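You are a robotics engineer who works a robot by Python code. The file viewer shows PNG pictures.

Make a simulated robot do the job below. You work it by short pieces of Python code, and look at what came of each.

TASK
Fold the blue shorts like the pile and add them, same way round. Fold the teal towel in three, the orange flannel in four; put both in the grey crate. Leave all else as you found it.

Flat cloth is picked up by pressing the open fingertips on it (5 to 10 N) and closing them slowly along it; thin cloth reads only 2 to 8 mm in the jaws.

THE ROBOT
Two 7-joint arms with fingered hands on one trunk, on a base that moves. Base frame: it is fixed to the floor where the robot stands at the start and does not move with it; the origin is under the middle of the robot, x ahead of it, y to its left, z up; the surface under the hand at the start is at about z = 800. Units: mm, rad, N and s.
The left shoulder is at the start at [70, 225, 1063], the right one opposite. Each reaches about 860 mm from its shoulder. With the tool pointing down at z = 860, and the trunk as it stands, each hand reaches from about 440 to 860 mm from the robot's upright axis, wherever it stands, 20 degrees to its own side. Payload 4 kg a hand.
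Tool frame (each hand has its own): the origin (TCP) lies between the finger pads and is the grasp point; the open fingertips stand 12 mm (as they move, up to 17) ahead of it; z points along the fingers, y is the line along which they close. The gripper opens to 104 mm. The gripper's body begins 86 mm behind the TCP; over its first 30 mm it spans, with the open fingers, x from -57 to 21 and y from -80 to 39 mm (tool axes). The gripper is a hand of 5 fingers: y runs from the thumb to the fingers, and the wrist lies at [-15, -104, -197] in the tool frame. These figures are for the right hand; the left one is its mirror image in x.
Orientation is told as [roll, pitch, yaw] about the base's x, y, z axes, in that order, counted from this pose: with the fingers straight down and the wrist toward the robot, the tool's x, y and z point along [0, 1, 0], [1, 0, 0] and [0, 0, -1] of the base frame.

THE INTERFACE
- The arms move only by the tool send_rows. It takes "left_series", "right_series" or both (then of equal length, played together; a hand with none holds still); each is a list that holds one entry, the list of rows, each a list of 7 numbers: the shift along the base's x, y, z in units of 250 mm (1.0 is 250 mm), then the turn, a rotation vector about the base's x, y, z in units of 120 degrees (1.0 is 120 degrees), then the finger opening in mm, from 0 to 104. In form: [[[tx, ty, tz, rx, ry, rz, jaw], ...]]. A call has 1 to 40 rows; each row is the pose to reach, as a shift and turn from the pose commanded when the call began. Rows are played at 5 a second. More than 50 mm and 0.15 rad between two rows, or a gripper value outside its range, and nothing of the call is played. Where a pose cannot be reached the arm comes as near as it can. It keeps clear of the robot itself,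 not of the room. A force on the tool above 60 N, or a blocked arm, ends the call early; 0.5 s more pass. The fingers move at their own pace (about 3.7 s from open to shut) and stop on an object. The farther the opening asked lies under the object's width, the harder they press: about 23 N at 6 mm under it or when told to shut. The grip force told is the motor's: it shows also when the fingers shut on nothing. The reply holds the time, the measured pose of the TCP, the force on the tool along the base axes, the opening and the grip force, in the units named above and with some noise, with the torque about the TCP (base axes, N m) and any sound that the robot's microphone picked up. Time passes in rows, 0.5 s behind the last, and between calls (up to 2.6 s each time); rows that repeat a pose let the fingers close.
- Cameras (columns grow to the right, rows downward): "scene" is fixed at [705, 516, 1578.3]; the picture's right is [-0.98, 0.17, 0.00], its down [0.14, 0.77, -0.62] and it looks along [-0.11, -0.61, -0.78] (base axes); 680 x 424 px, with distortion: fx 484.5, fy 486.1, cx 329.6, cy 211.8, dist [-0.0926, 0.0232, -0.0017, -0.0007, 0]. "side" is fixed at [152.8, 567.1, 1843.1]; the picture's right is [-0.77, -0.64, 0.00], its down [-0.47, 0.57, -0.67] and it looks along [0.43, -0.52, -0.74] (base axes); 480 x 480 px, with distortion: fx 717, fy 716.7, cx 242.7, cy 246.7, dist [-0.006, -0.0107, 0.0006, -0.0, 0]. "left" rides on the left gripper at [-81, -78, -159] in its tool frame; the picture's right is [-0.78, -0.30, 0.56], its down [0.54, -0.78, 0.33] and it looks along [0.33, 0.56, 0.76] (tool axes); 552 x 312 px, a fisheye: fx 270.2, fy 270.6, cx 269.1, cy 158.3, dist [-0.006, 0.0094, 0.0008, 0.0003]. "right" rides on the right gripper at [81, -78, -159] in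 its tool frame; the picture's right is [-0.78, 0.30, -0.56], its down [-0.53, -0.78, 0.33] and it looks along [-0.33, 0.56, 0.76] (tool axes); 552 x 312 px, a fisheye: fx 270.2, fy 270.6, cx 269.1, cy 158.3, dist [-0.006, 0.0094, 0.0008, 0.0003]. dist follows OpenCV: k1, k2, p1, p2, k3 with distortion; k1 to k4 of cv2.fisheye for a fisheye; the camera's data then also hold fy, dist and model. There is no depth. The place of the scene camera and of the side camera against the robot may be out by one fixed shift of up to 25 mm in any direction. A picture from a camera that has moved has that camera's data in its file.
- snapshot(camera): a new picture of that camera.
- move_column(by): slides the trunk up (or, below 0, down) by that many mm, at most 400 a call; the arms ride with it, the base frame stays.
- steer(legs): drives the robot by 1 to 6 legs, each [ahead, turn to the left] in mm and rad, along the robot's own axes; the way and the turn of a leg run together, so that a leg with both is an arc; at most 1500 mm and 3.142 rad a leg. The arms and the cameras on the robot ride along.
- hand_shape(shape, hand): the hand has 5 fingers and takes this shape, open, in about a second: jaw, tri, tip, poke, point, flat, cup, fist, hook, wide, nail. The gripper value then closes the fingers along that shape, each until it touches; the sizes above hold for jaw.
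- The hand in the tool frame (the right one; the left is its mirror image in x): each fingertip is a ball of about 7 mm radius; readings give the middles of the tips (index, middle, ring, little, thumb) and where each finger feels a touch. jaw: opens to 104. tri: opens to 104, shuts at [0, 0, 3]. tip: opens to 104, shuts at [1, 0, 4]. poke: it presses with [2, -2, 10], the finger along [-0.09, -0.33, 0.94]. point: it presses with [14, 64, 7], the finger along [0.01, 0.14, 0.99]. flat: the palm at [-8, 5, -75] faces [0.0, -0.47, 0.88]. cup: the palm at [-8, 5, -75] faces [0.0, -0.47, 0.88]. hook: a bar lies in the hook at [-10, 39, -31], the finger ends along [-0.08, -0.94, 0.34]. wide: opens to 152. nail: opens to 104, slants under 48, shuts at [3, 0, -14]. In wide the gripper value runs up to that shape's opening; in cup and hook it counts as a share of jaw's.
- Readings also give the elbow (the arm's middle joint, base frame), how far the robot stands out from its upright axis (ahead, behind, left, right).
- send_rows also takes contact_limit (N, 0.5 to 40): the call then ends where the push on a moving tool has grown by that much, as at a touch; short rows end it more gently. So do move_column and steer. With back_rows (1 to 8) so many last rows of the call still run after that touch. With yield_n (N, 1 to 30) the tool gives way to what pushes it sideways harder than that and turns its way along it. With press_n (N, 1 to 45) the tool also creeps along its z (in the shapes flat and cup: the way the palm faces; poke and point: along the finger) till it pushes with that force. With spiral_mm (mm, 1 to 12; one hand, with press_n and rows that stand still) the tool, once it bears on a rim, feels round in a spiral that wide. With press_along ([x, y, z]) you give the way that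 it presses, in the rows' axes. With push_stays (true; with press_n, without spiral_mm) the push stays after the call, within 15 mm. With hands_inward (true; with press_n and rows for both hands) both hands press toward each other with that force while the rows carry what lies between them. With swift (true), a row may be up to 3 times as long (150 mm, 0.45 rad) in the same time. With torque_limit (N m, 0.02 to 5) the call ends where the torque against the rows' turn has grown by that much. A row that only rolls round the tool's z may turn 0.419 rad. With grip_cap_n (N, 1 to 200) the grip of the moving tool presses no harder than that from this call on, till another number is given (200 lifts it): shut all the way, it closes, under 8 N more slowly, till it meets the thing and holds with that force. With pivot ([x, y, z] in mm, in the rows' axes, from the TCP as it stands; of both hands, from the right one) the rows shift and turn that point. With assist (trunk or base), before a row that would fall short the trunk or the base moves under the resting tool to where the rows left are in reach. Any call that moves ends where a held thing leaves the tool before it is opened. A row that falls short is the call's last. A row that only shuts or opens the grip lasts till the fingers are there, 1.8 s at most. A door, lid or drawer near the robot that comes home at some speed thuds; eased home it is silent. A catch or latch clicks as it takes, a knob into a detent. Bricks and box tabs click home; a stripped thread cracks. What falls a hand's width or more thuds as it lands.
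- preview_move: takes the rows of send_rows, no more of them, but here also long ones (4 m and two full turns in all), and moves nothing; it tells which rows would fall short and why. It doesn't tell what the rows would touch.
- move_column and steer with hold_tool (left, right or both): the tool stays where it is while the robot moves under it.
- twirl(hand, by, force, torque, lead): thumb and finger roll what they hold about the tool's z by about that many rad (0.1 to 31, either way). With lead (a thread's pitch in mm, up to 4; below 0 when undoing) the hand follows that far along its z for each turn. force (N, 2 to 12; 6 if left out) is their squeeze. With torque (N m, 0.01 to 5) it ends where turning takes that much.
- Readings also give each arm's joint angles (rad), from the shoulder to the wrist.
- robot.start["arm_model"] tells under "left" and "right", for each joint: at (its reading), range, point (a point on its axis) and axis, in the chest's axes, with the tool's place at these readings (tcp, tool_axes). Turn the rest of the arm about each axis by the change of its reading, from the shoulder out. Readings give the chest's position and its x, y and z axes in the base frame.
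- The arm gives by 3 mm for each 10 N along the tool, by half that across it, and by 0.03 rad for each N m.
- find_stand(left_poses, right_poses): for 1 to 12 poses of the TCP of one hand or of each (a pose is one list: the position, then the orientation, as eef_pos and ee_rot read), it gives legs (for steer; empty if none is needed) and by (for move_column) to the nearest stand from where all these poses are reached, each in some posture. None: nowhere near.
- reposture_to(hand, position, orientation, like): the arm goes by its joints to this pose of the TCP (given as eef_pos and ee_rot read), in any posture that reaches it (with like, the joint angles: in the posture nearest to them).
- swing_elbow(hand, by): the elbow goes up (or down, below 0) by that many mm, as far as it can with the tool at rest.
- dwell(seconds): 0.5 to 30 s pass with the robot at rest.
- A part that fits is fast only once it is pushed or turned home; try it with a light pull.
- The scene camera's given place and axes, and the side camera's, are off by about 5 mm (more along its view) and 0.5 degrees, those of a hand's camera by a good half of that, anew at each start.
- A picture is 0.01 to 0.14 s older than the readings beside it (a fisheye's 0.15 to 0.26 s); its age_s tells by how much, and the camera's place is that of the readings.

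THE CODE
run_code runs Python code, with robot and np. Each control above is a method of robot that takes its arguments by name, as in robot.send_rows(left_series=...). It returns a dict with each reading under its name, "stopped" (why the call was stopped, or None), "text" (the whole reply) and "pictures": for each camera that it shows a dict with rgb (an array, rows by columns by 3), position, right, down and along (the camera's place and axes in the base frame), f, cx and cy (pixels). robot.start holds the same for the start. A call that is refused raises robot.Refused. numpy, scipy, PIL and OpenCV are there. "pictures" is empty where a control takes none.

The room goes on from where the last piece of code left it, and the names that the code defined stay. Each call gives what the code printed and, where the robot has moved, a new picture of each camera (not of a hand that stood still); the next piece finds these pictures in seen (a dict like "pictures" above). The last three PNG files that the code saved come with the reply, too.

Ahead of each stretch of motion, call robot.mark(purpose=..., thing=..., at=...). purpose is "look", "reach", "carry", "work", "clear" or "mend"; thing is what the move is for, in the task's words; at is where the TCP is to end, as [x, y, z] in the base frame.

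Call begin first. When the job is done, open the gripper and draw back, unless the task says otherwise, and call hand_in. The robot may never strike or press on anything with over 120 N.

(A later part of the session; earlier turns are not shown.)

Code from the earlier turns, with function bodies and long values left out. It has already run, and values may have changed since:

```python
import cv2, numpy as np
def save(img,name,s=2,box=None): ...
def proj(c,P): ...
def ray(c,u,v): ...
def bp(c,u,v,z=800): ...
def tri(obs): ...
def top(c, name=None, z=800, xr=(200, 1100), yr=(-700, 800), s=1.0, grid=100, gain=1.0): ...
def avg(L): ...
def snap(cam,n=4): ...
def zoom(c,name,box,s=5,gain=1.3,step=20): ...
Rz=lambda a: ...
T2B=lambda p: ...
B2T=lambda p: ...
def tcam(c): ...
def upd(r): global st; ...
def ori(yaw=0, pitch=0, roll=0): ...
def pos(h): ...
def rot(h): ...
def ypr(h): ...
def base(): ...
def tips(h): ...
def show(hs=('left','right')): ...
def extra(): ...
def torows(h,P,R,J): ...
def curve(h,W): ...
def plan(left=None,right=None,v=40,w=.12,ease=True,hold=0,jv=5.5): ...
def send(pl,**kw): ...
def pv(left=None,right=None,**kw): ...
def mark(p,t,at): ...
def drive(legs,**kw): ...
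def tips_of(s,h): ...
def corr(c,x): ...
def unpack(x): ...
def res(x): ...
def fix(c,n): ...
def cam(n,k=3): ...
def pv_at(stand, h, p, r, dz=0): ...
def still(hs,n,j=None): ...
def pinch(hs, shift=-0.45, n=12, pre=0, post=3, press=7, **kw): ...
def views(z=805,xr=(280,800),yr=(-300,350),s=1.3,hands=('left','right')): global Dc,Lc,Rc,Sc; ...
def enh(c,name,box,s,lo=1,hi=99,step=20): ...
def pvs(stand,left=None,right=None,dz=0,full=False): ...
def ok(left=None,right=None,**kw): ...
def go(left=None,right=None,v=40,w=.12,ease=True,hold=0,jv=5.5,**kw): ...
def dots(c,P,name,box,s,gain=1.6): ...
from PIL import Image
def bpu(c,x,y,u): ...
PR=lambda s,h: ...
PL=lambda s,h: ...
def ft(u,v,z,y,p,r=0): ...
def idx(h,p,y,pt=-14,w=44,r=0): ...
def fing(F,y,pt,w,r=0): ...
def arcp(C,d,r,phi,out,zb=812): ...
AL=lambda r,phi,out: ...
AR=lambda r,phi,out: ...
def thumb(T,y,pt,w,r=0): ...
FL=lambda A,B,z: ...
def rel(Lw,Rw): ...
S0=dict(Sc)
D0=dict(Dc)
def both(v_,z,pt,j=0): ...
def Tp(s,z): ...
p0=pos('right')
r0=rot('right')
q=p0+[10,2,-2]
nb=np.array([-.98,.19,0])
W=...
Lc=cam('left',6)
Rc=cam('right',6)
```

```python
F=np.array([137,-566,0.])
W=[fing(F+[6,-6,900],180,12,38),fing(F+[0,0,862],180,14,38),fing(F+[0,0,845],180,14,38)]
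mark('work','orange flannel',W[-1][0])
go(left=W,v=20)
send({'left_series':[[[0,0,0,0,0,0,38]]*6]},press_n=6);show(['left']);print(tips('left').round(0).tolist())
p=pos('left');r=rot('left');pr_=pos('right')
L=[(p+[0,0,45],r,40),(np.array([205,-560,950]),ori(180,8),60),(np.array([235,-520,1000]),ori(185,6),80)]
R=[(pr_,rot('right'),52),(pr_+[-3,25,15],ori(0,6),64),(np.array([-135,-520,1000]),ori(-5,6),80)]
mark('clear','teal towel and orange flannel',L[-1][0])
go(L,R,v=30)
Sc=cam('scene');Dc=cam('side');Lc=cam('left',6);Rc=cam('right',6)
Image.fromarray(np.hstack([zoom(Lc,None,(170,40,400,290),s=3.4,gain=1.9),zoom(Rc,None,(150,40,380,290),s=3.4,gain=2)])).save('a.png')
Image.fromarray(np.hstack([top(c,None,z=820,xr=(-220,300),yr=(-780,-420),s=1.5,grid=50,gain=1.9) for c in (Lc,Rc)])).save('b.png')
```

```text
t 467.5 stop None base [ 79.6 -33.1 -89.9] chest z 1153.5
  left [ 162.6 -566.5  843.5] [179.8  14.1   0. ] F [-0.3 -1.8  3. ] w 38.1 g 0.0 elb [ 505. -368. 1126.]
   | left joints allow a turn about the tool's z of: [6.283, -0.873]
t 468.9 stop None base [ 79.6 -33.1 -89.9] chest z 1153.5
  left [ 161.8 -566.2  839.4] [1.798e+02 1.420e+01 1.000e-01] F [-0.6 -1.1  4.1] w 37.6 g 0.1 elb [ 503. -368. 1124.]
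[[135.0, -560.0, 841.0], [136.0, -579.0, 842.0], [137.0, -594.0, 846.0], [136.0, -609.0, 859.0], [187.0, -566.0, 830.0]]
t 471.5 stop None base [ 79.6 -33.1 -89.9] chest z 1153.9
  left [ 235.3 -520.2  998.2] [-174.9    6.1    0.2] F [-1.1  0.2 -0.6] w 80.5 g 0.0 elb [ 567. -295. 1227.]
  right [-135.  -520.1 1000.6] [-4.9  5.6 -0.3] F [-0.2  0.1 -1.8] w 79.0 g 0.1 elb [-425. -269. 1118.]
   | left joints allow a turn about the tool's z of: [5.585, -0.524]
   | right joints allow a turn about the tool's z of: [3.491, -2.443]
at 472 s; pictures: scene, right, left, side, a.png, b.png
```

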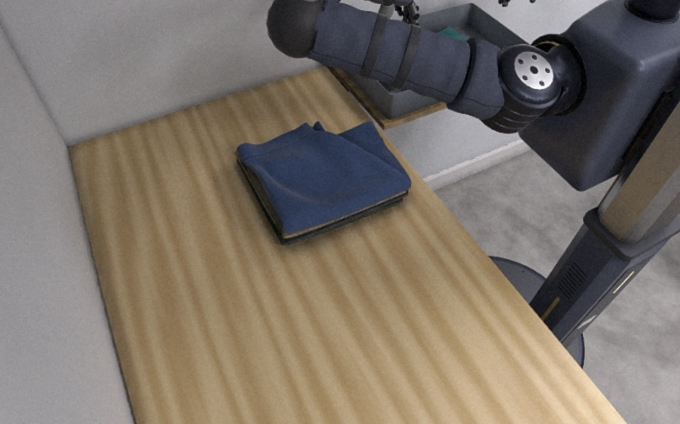

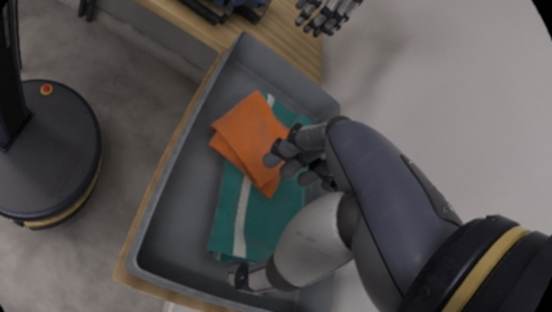

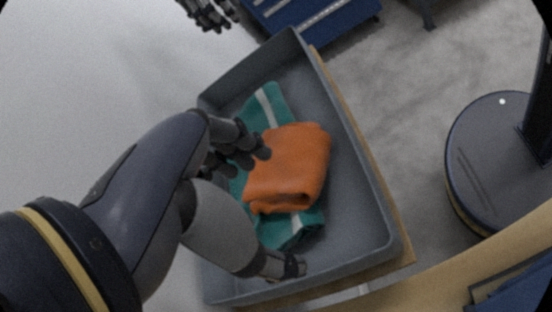

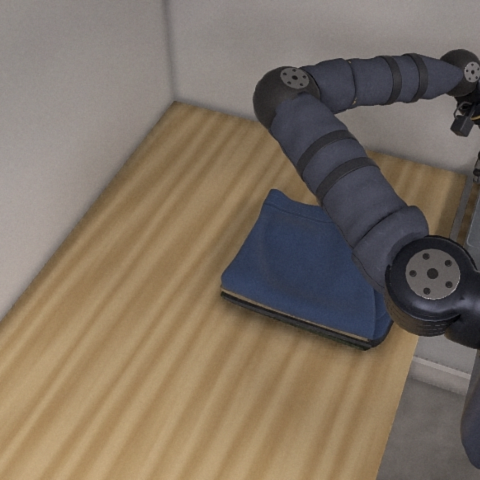

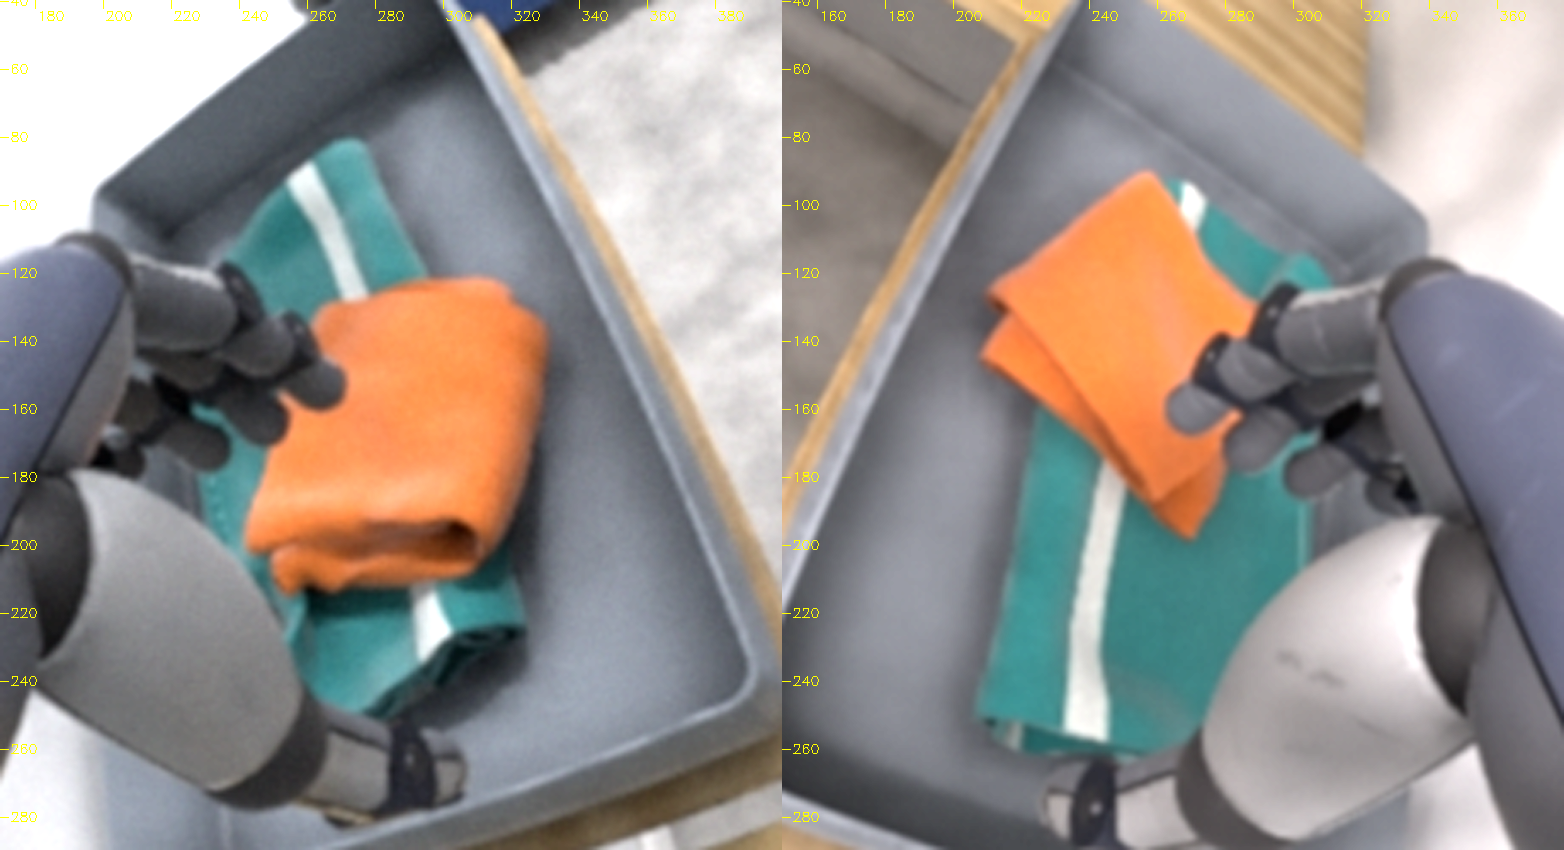

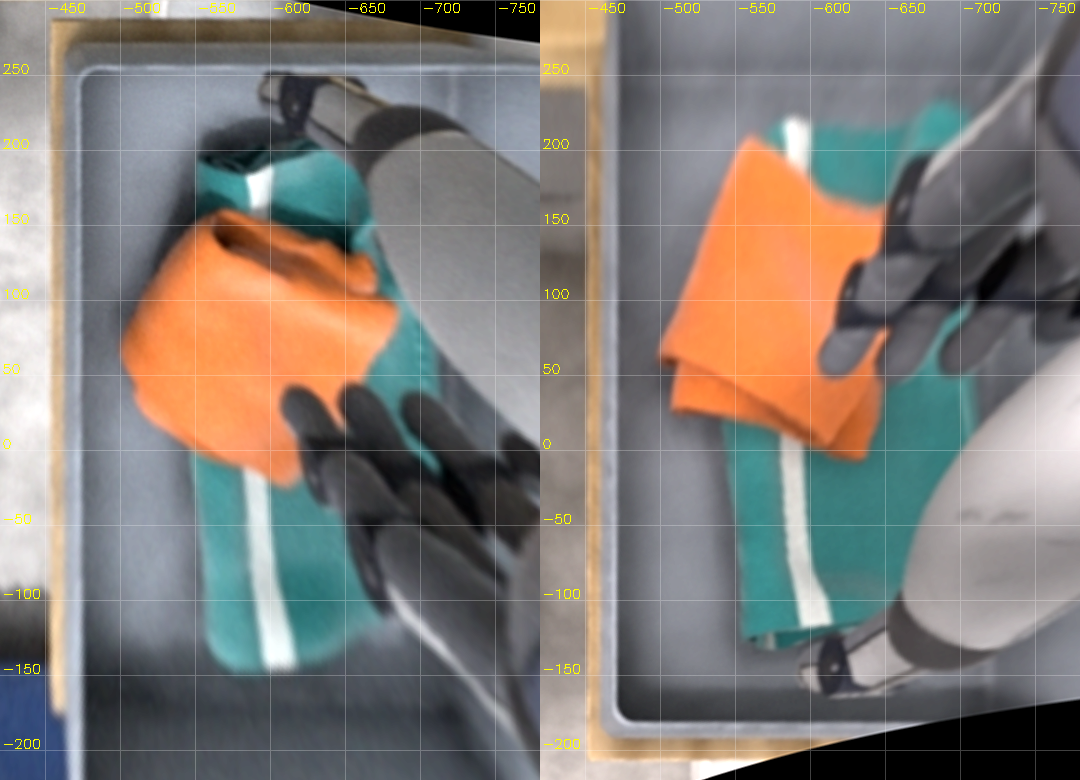

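```python
Image.fromarray(np.hstack([zoom(S0,None,(220,30,460,260),s=3.3,gain=1.5),zoom(Sc,None,(220,30,460,260),s=3.3,gain=1.5)])).save('a.png')
Image.fromarray(np.hstack([zoom(D0,None,(200,160,480,370),s=2.8,gain=1.5),zoom(Dc,None,(200,160,480,370),s=2.8,gain=1.5)])).save('b.png')
print(tri([(Rc,257,90),(Lc,305,194)]));show()
```

```text
(array([ 160.39672334, -546.93636359,  858.38323309]), [4.074638369789674, 4.074638369789548])
t 471.5 stop None base [ 79.6 -33.1 -89.9] chest z 1153.9
  left [ 235.3 -520.2  998.2] [-174.9    6.1    0.2] F [-1.1  0.2 -0.6] w 80.5 g 0.0 elb [ 567. -295. 1227.]
  right [-135.  -520.1 1000.6] [-4.9  5.6 -0.3] F [-0.2  0.1 -1.8] w 79.0 g 0.1 elb [-425. -269. 1118.]
at 472 s; pictures: a.png, b.png
```

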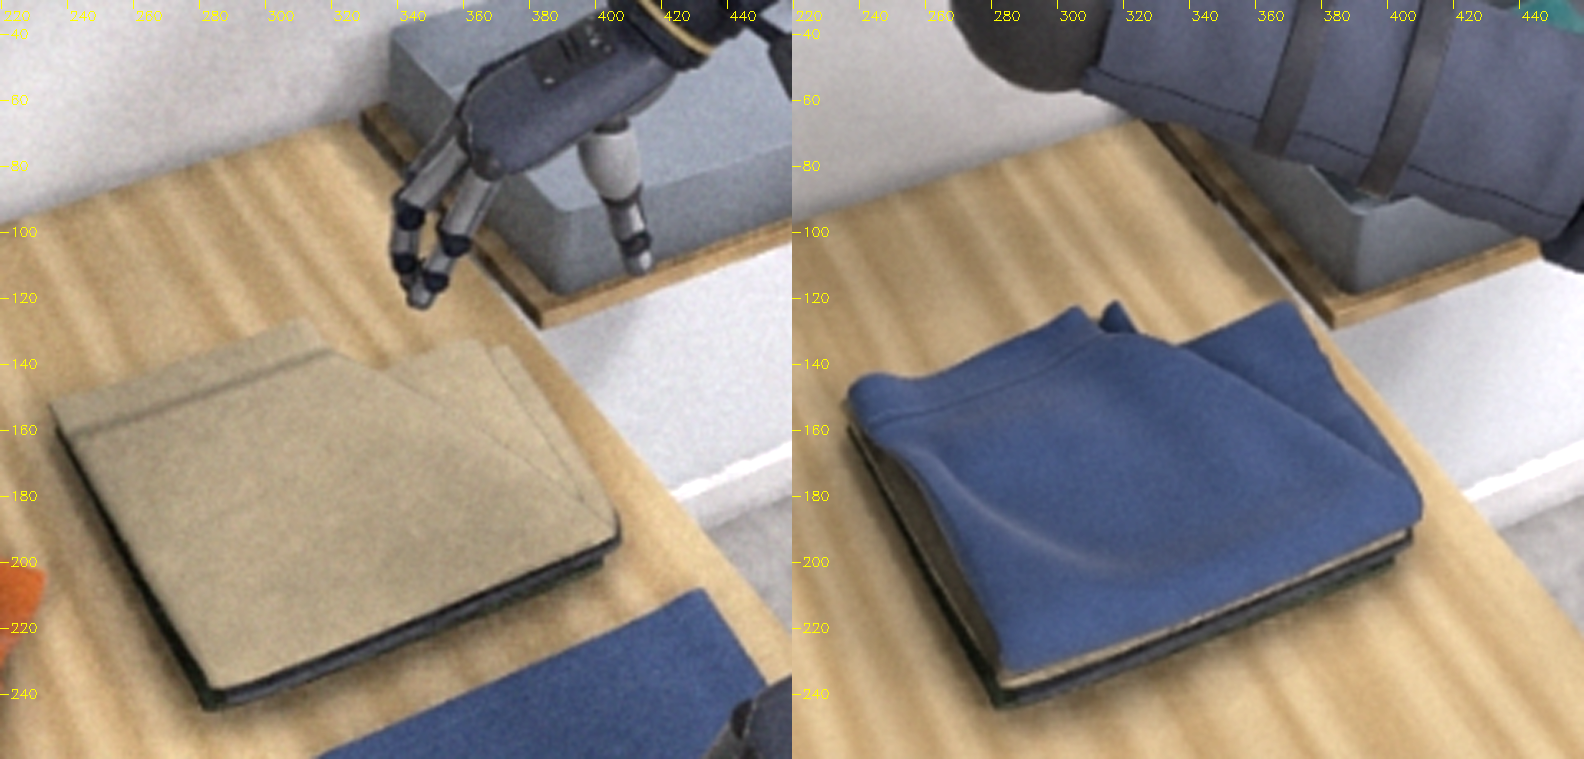

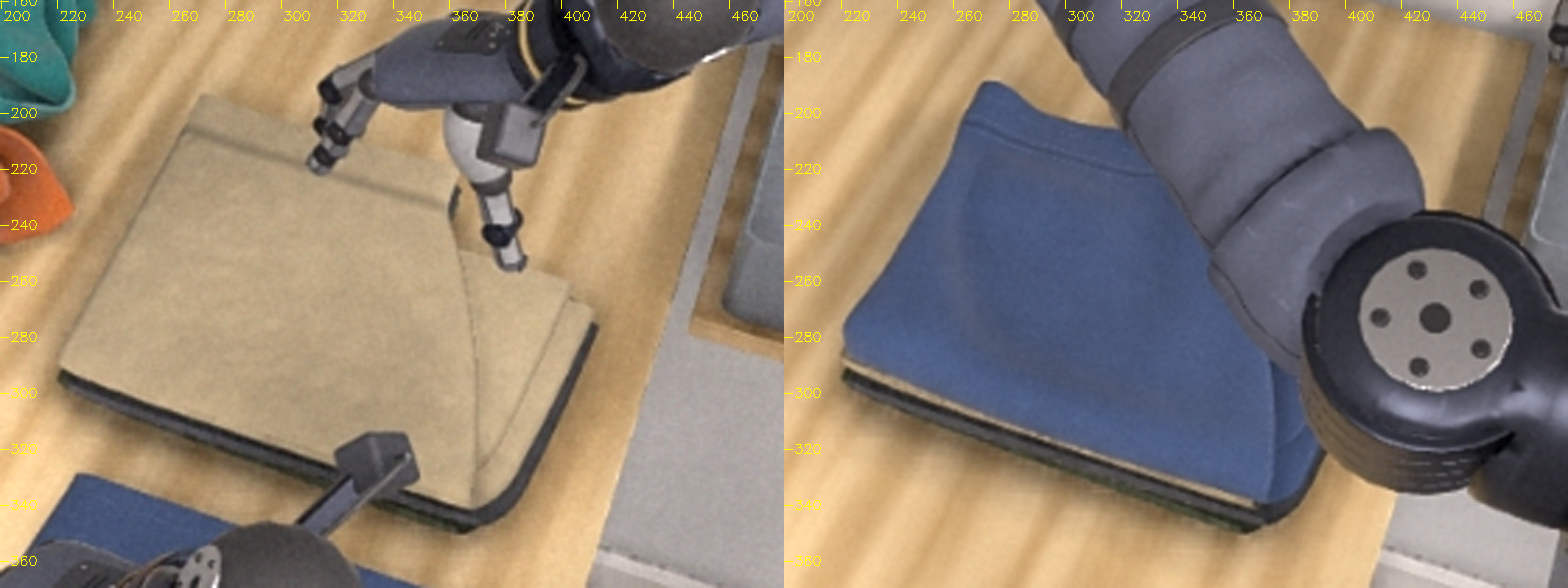

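Request:
hand_in()

```text
Handed in.
```

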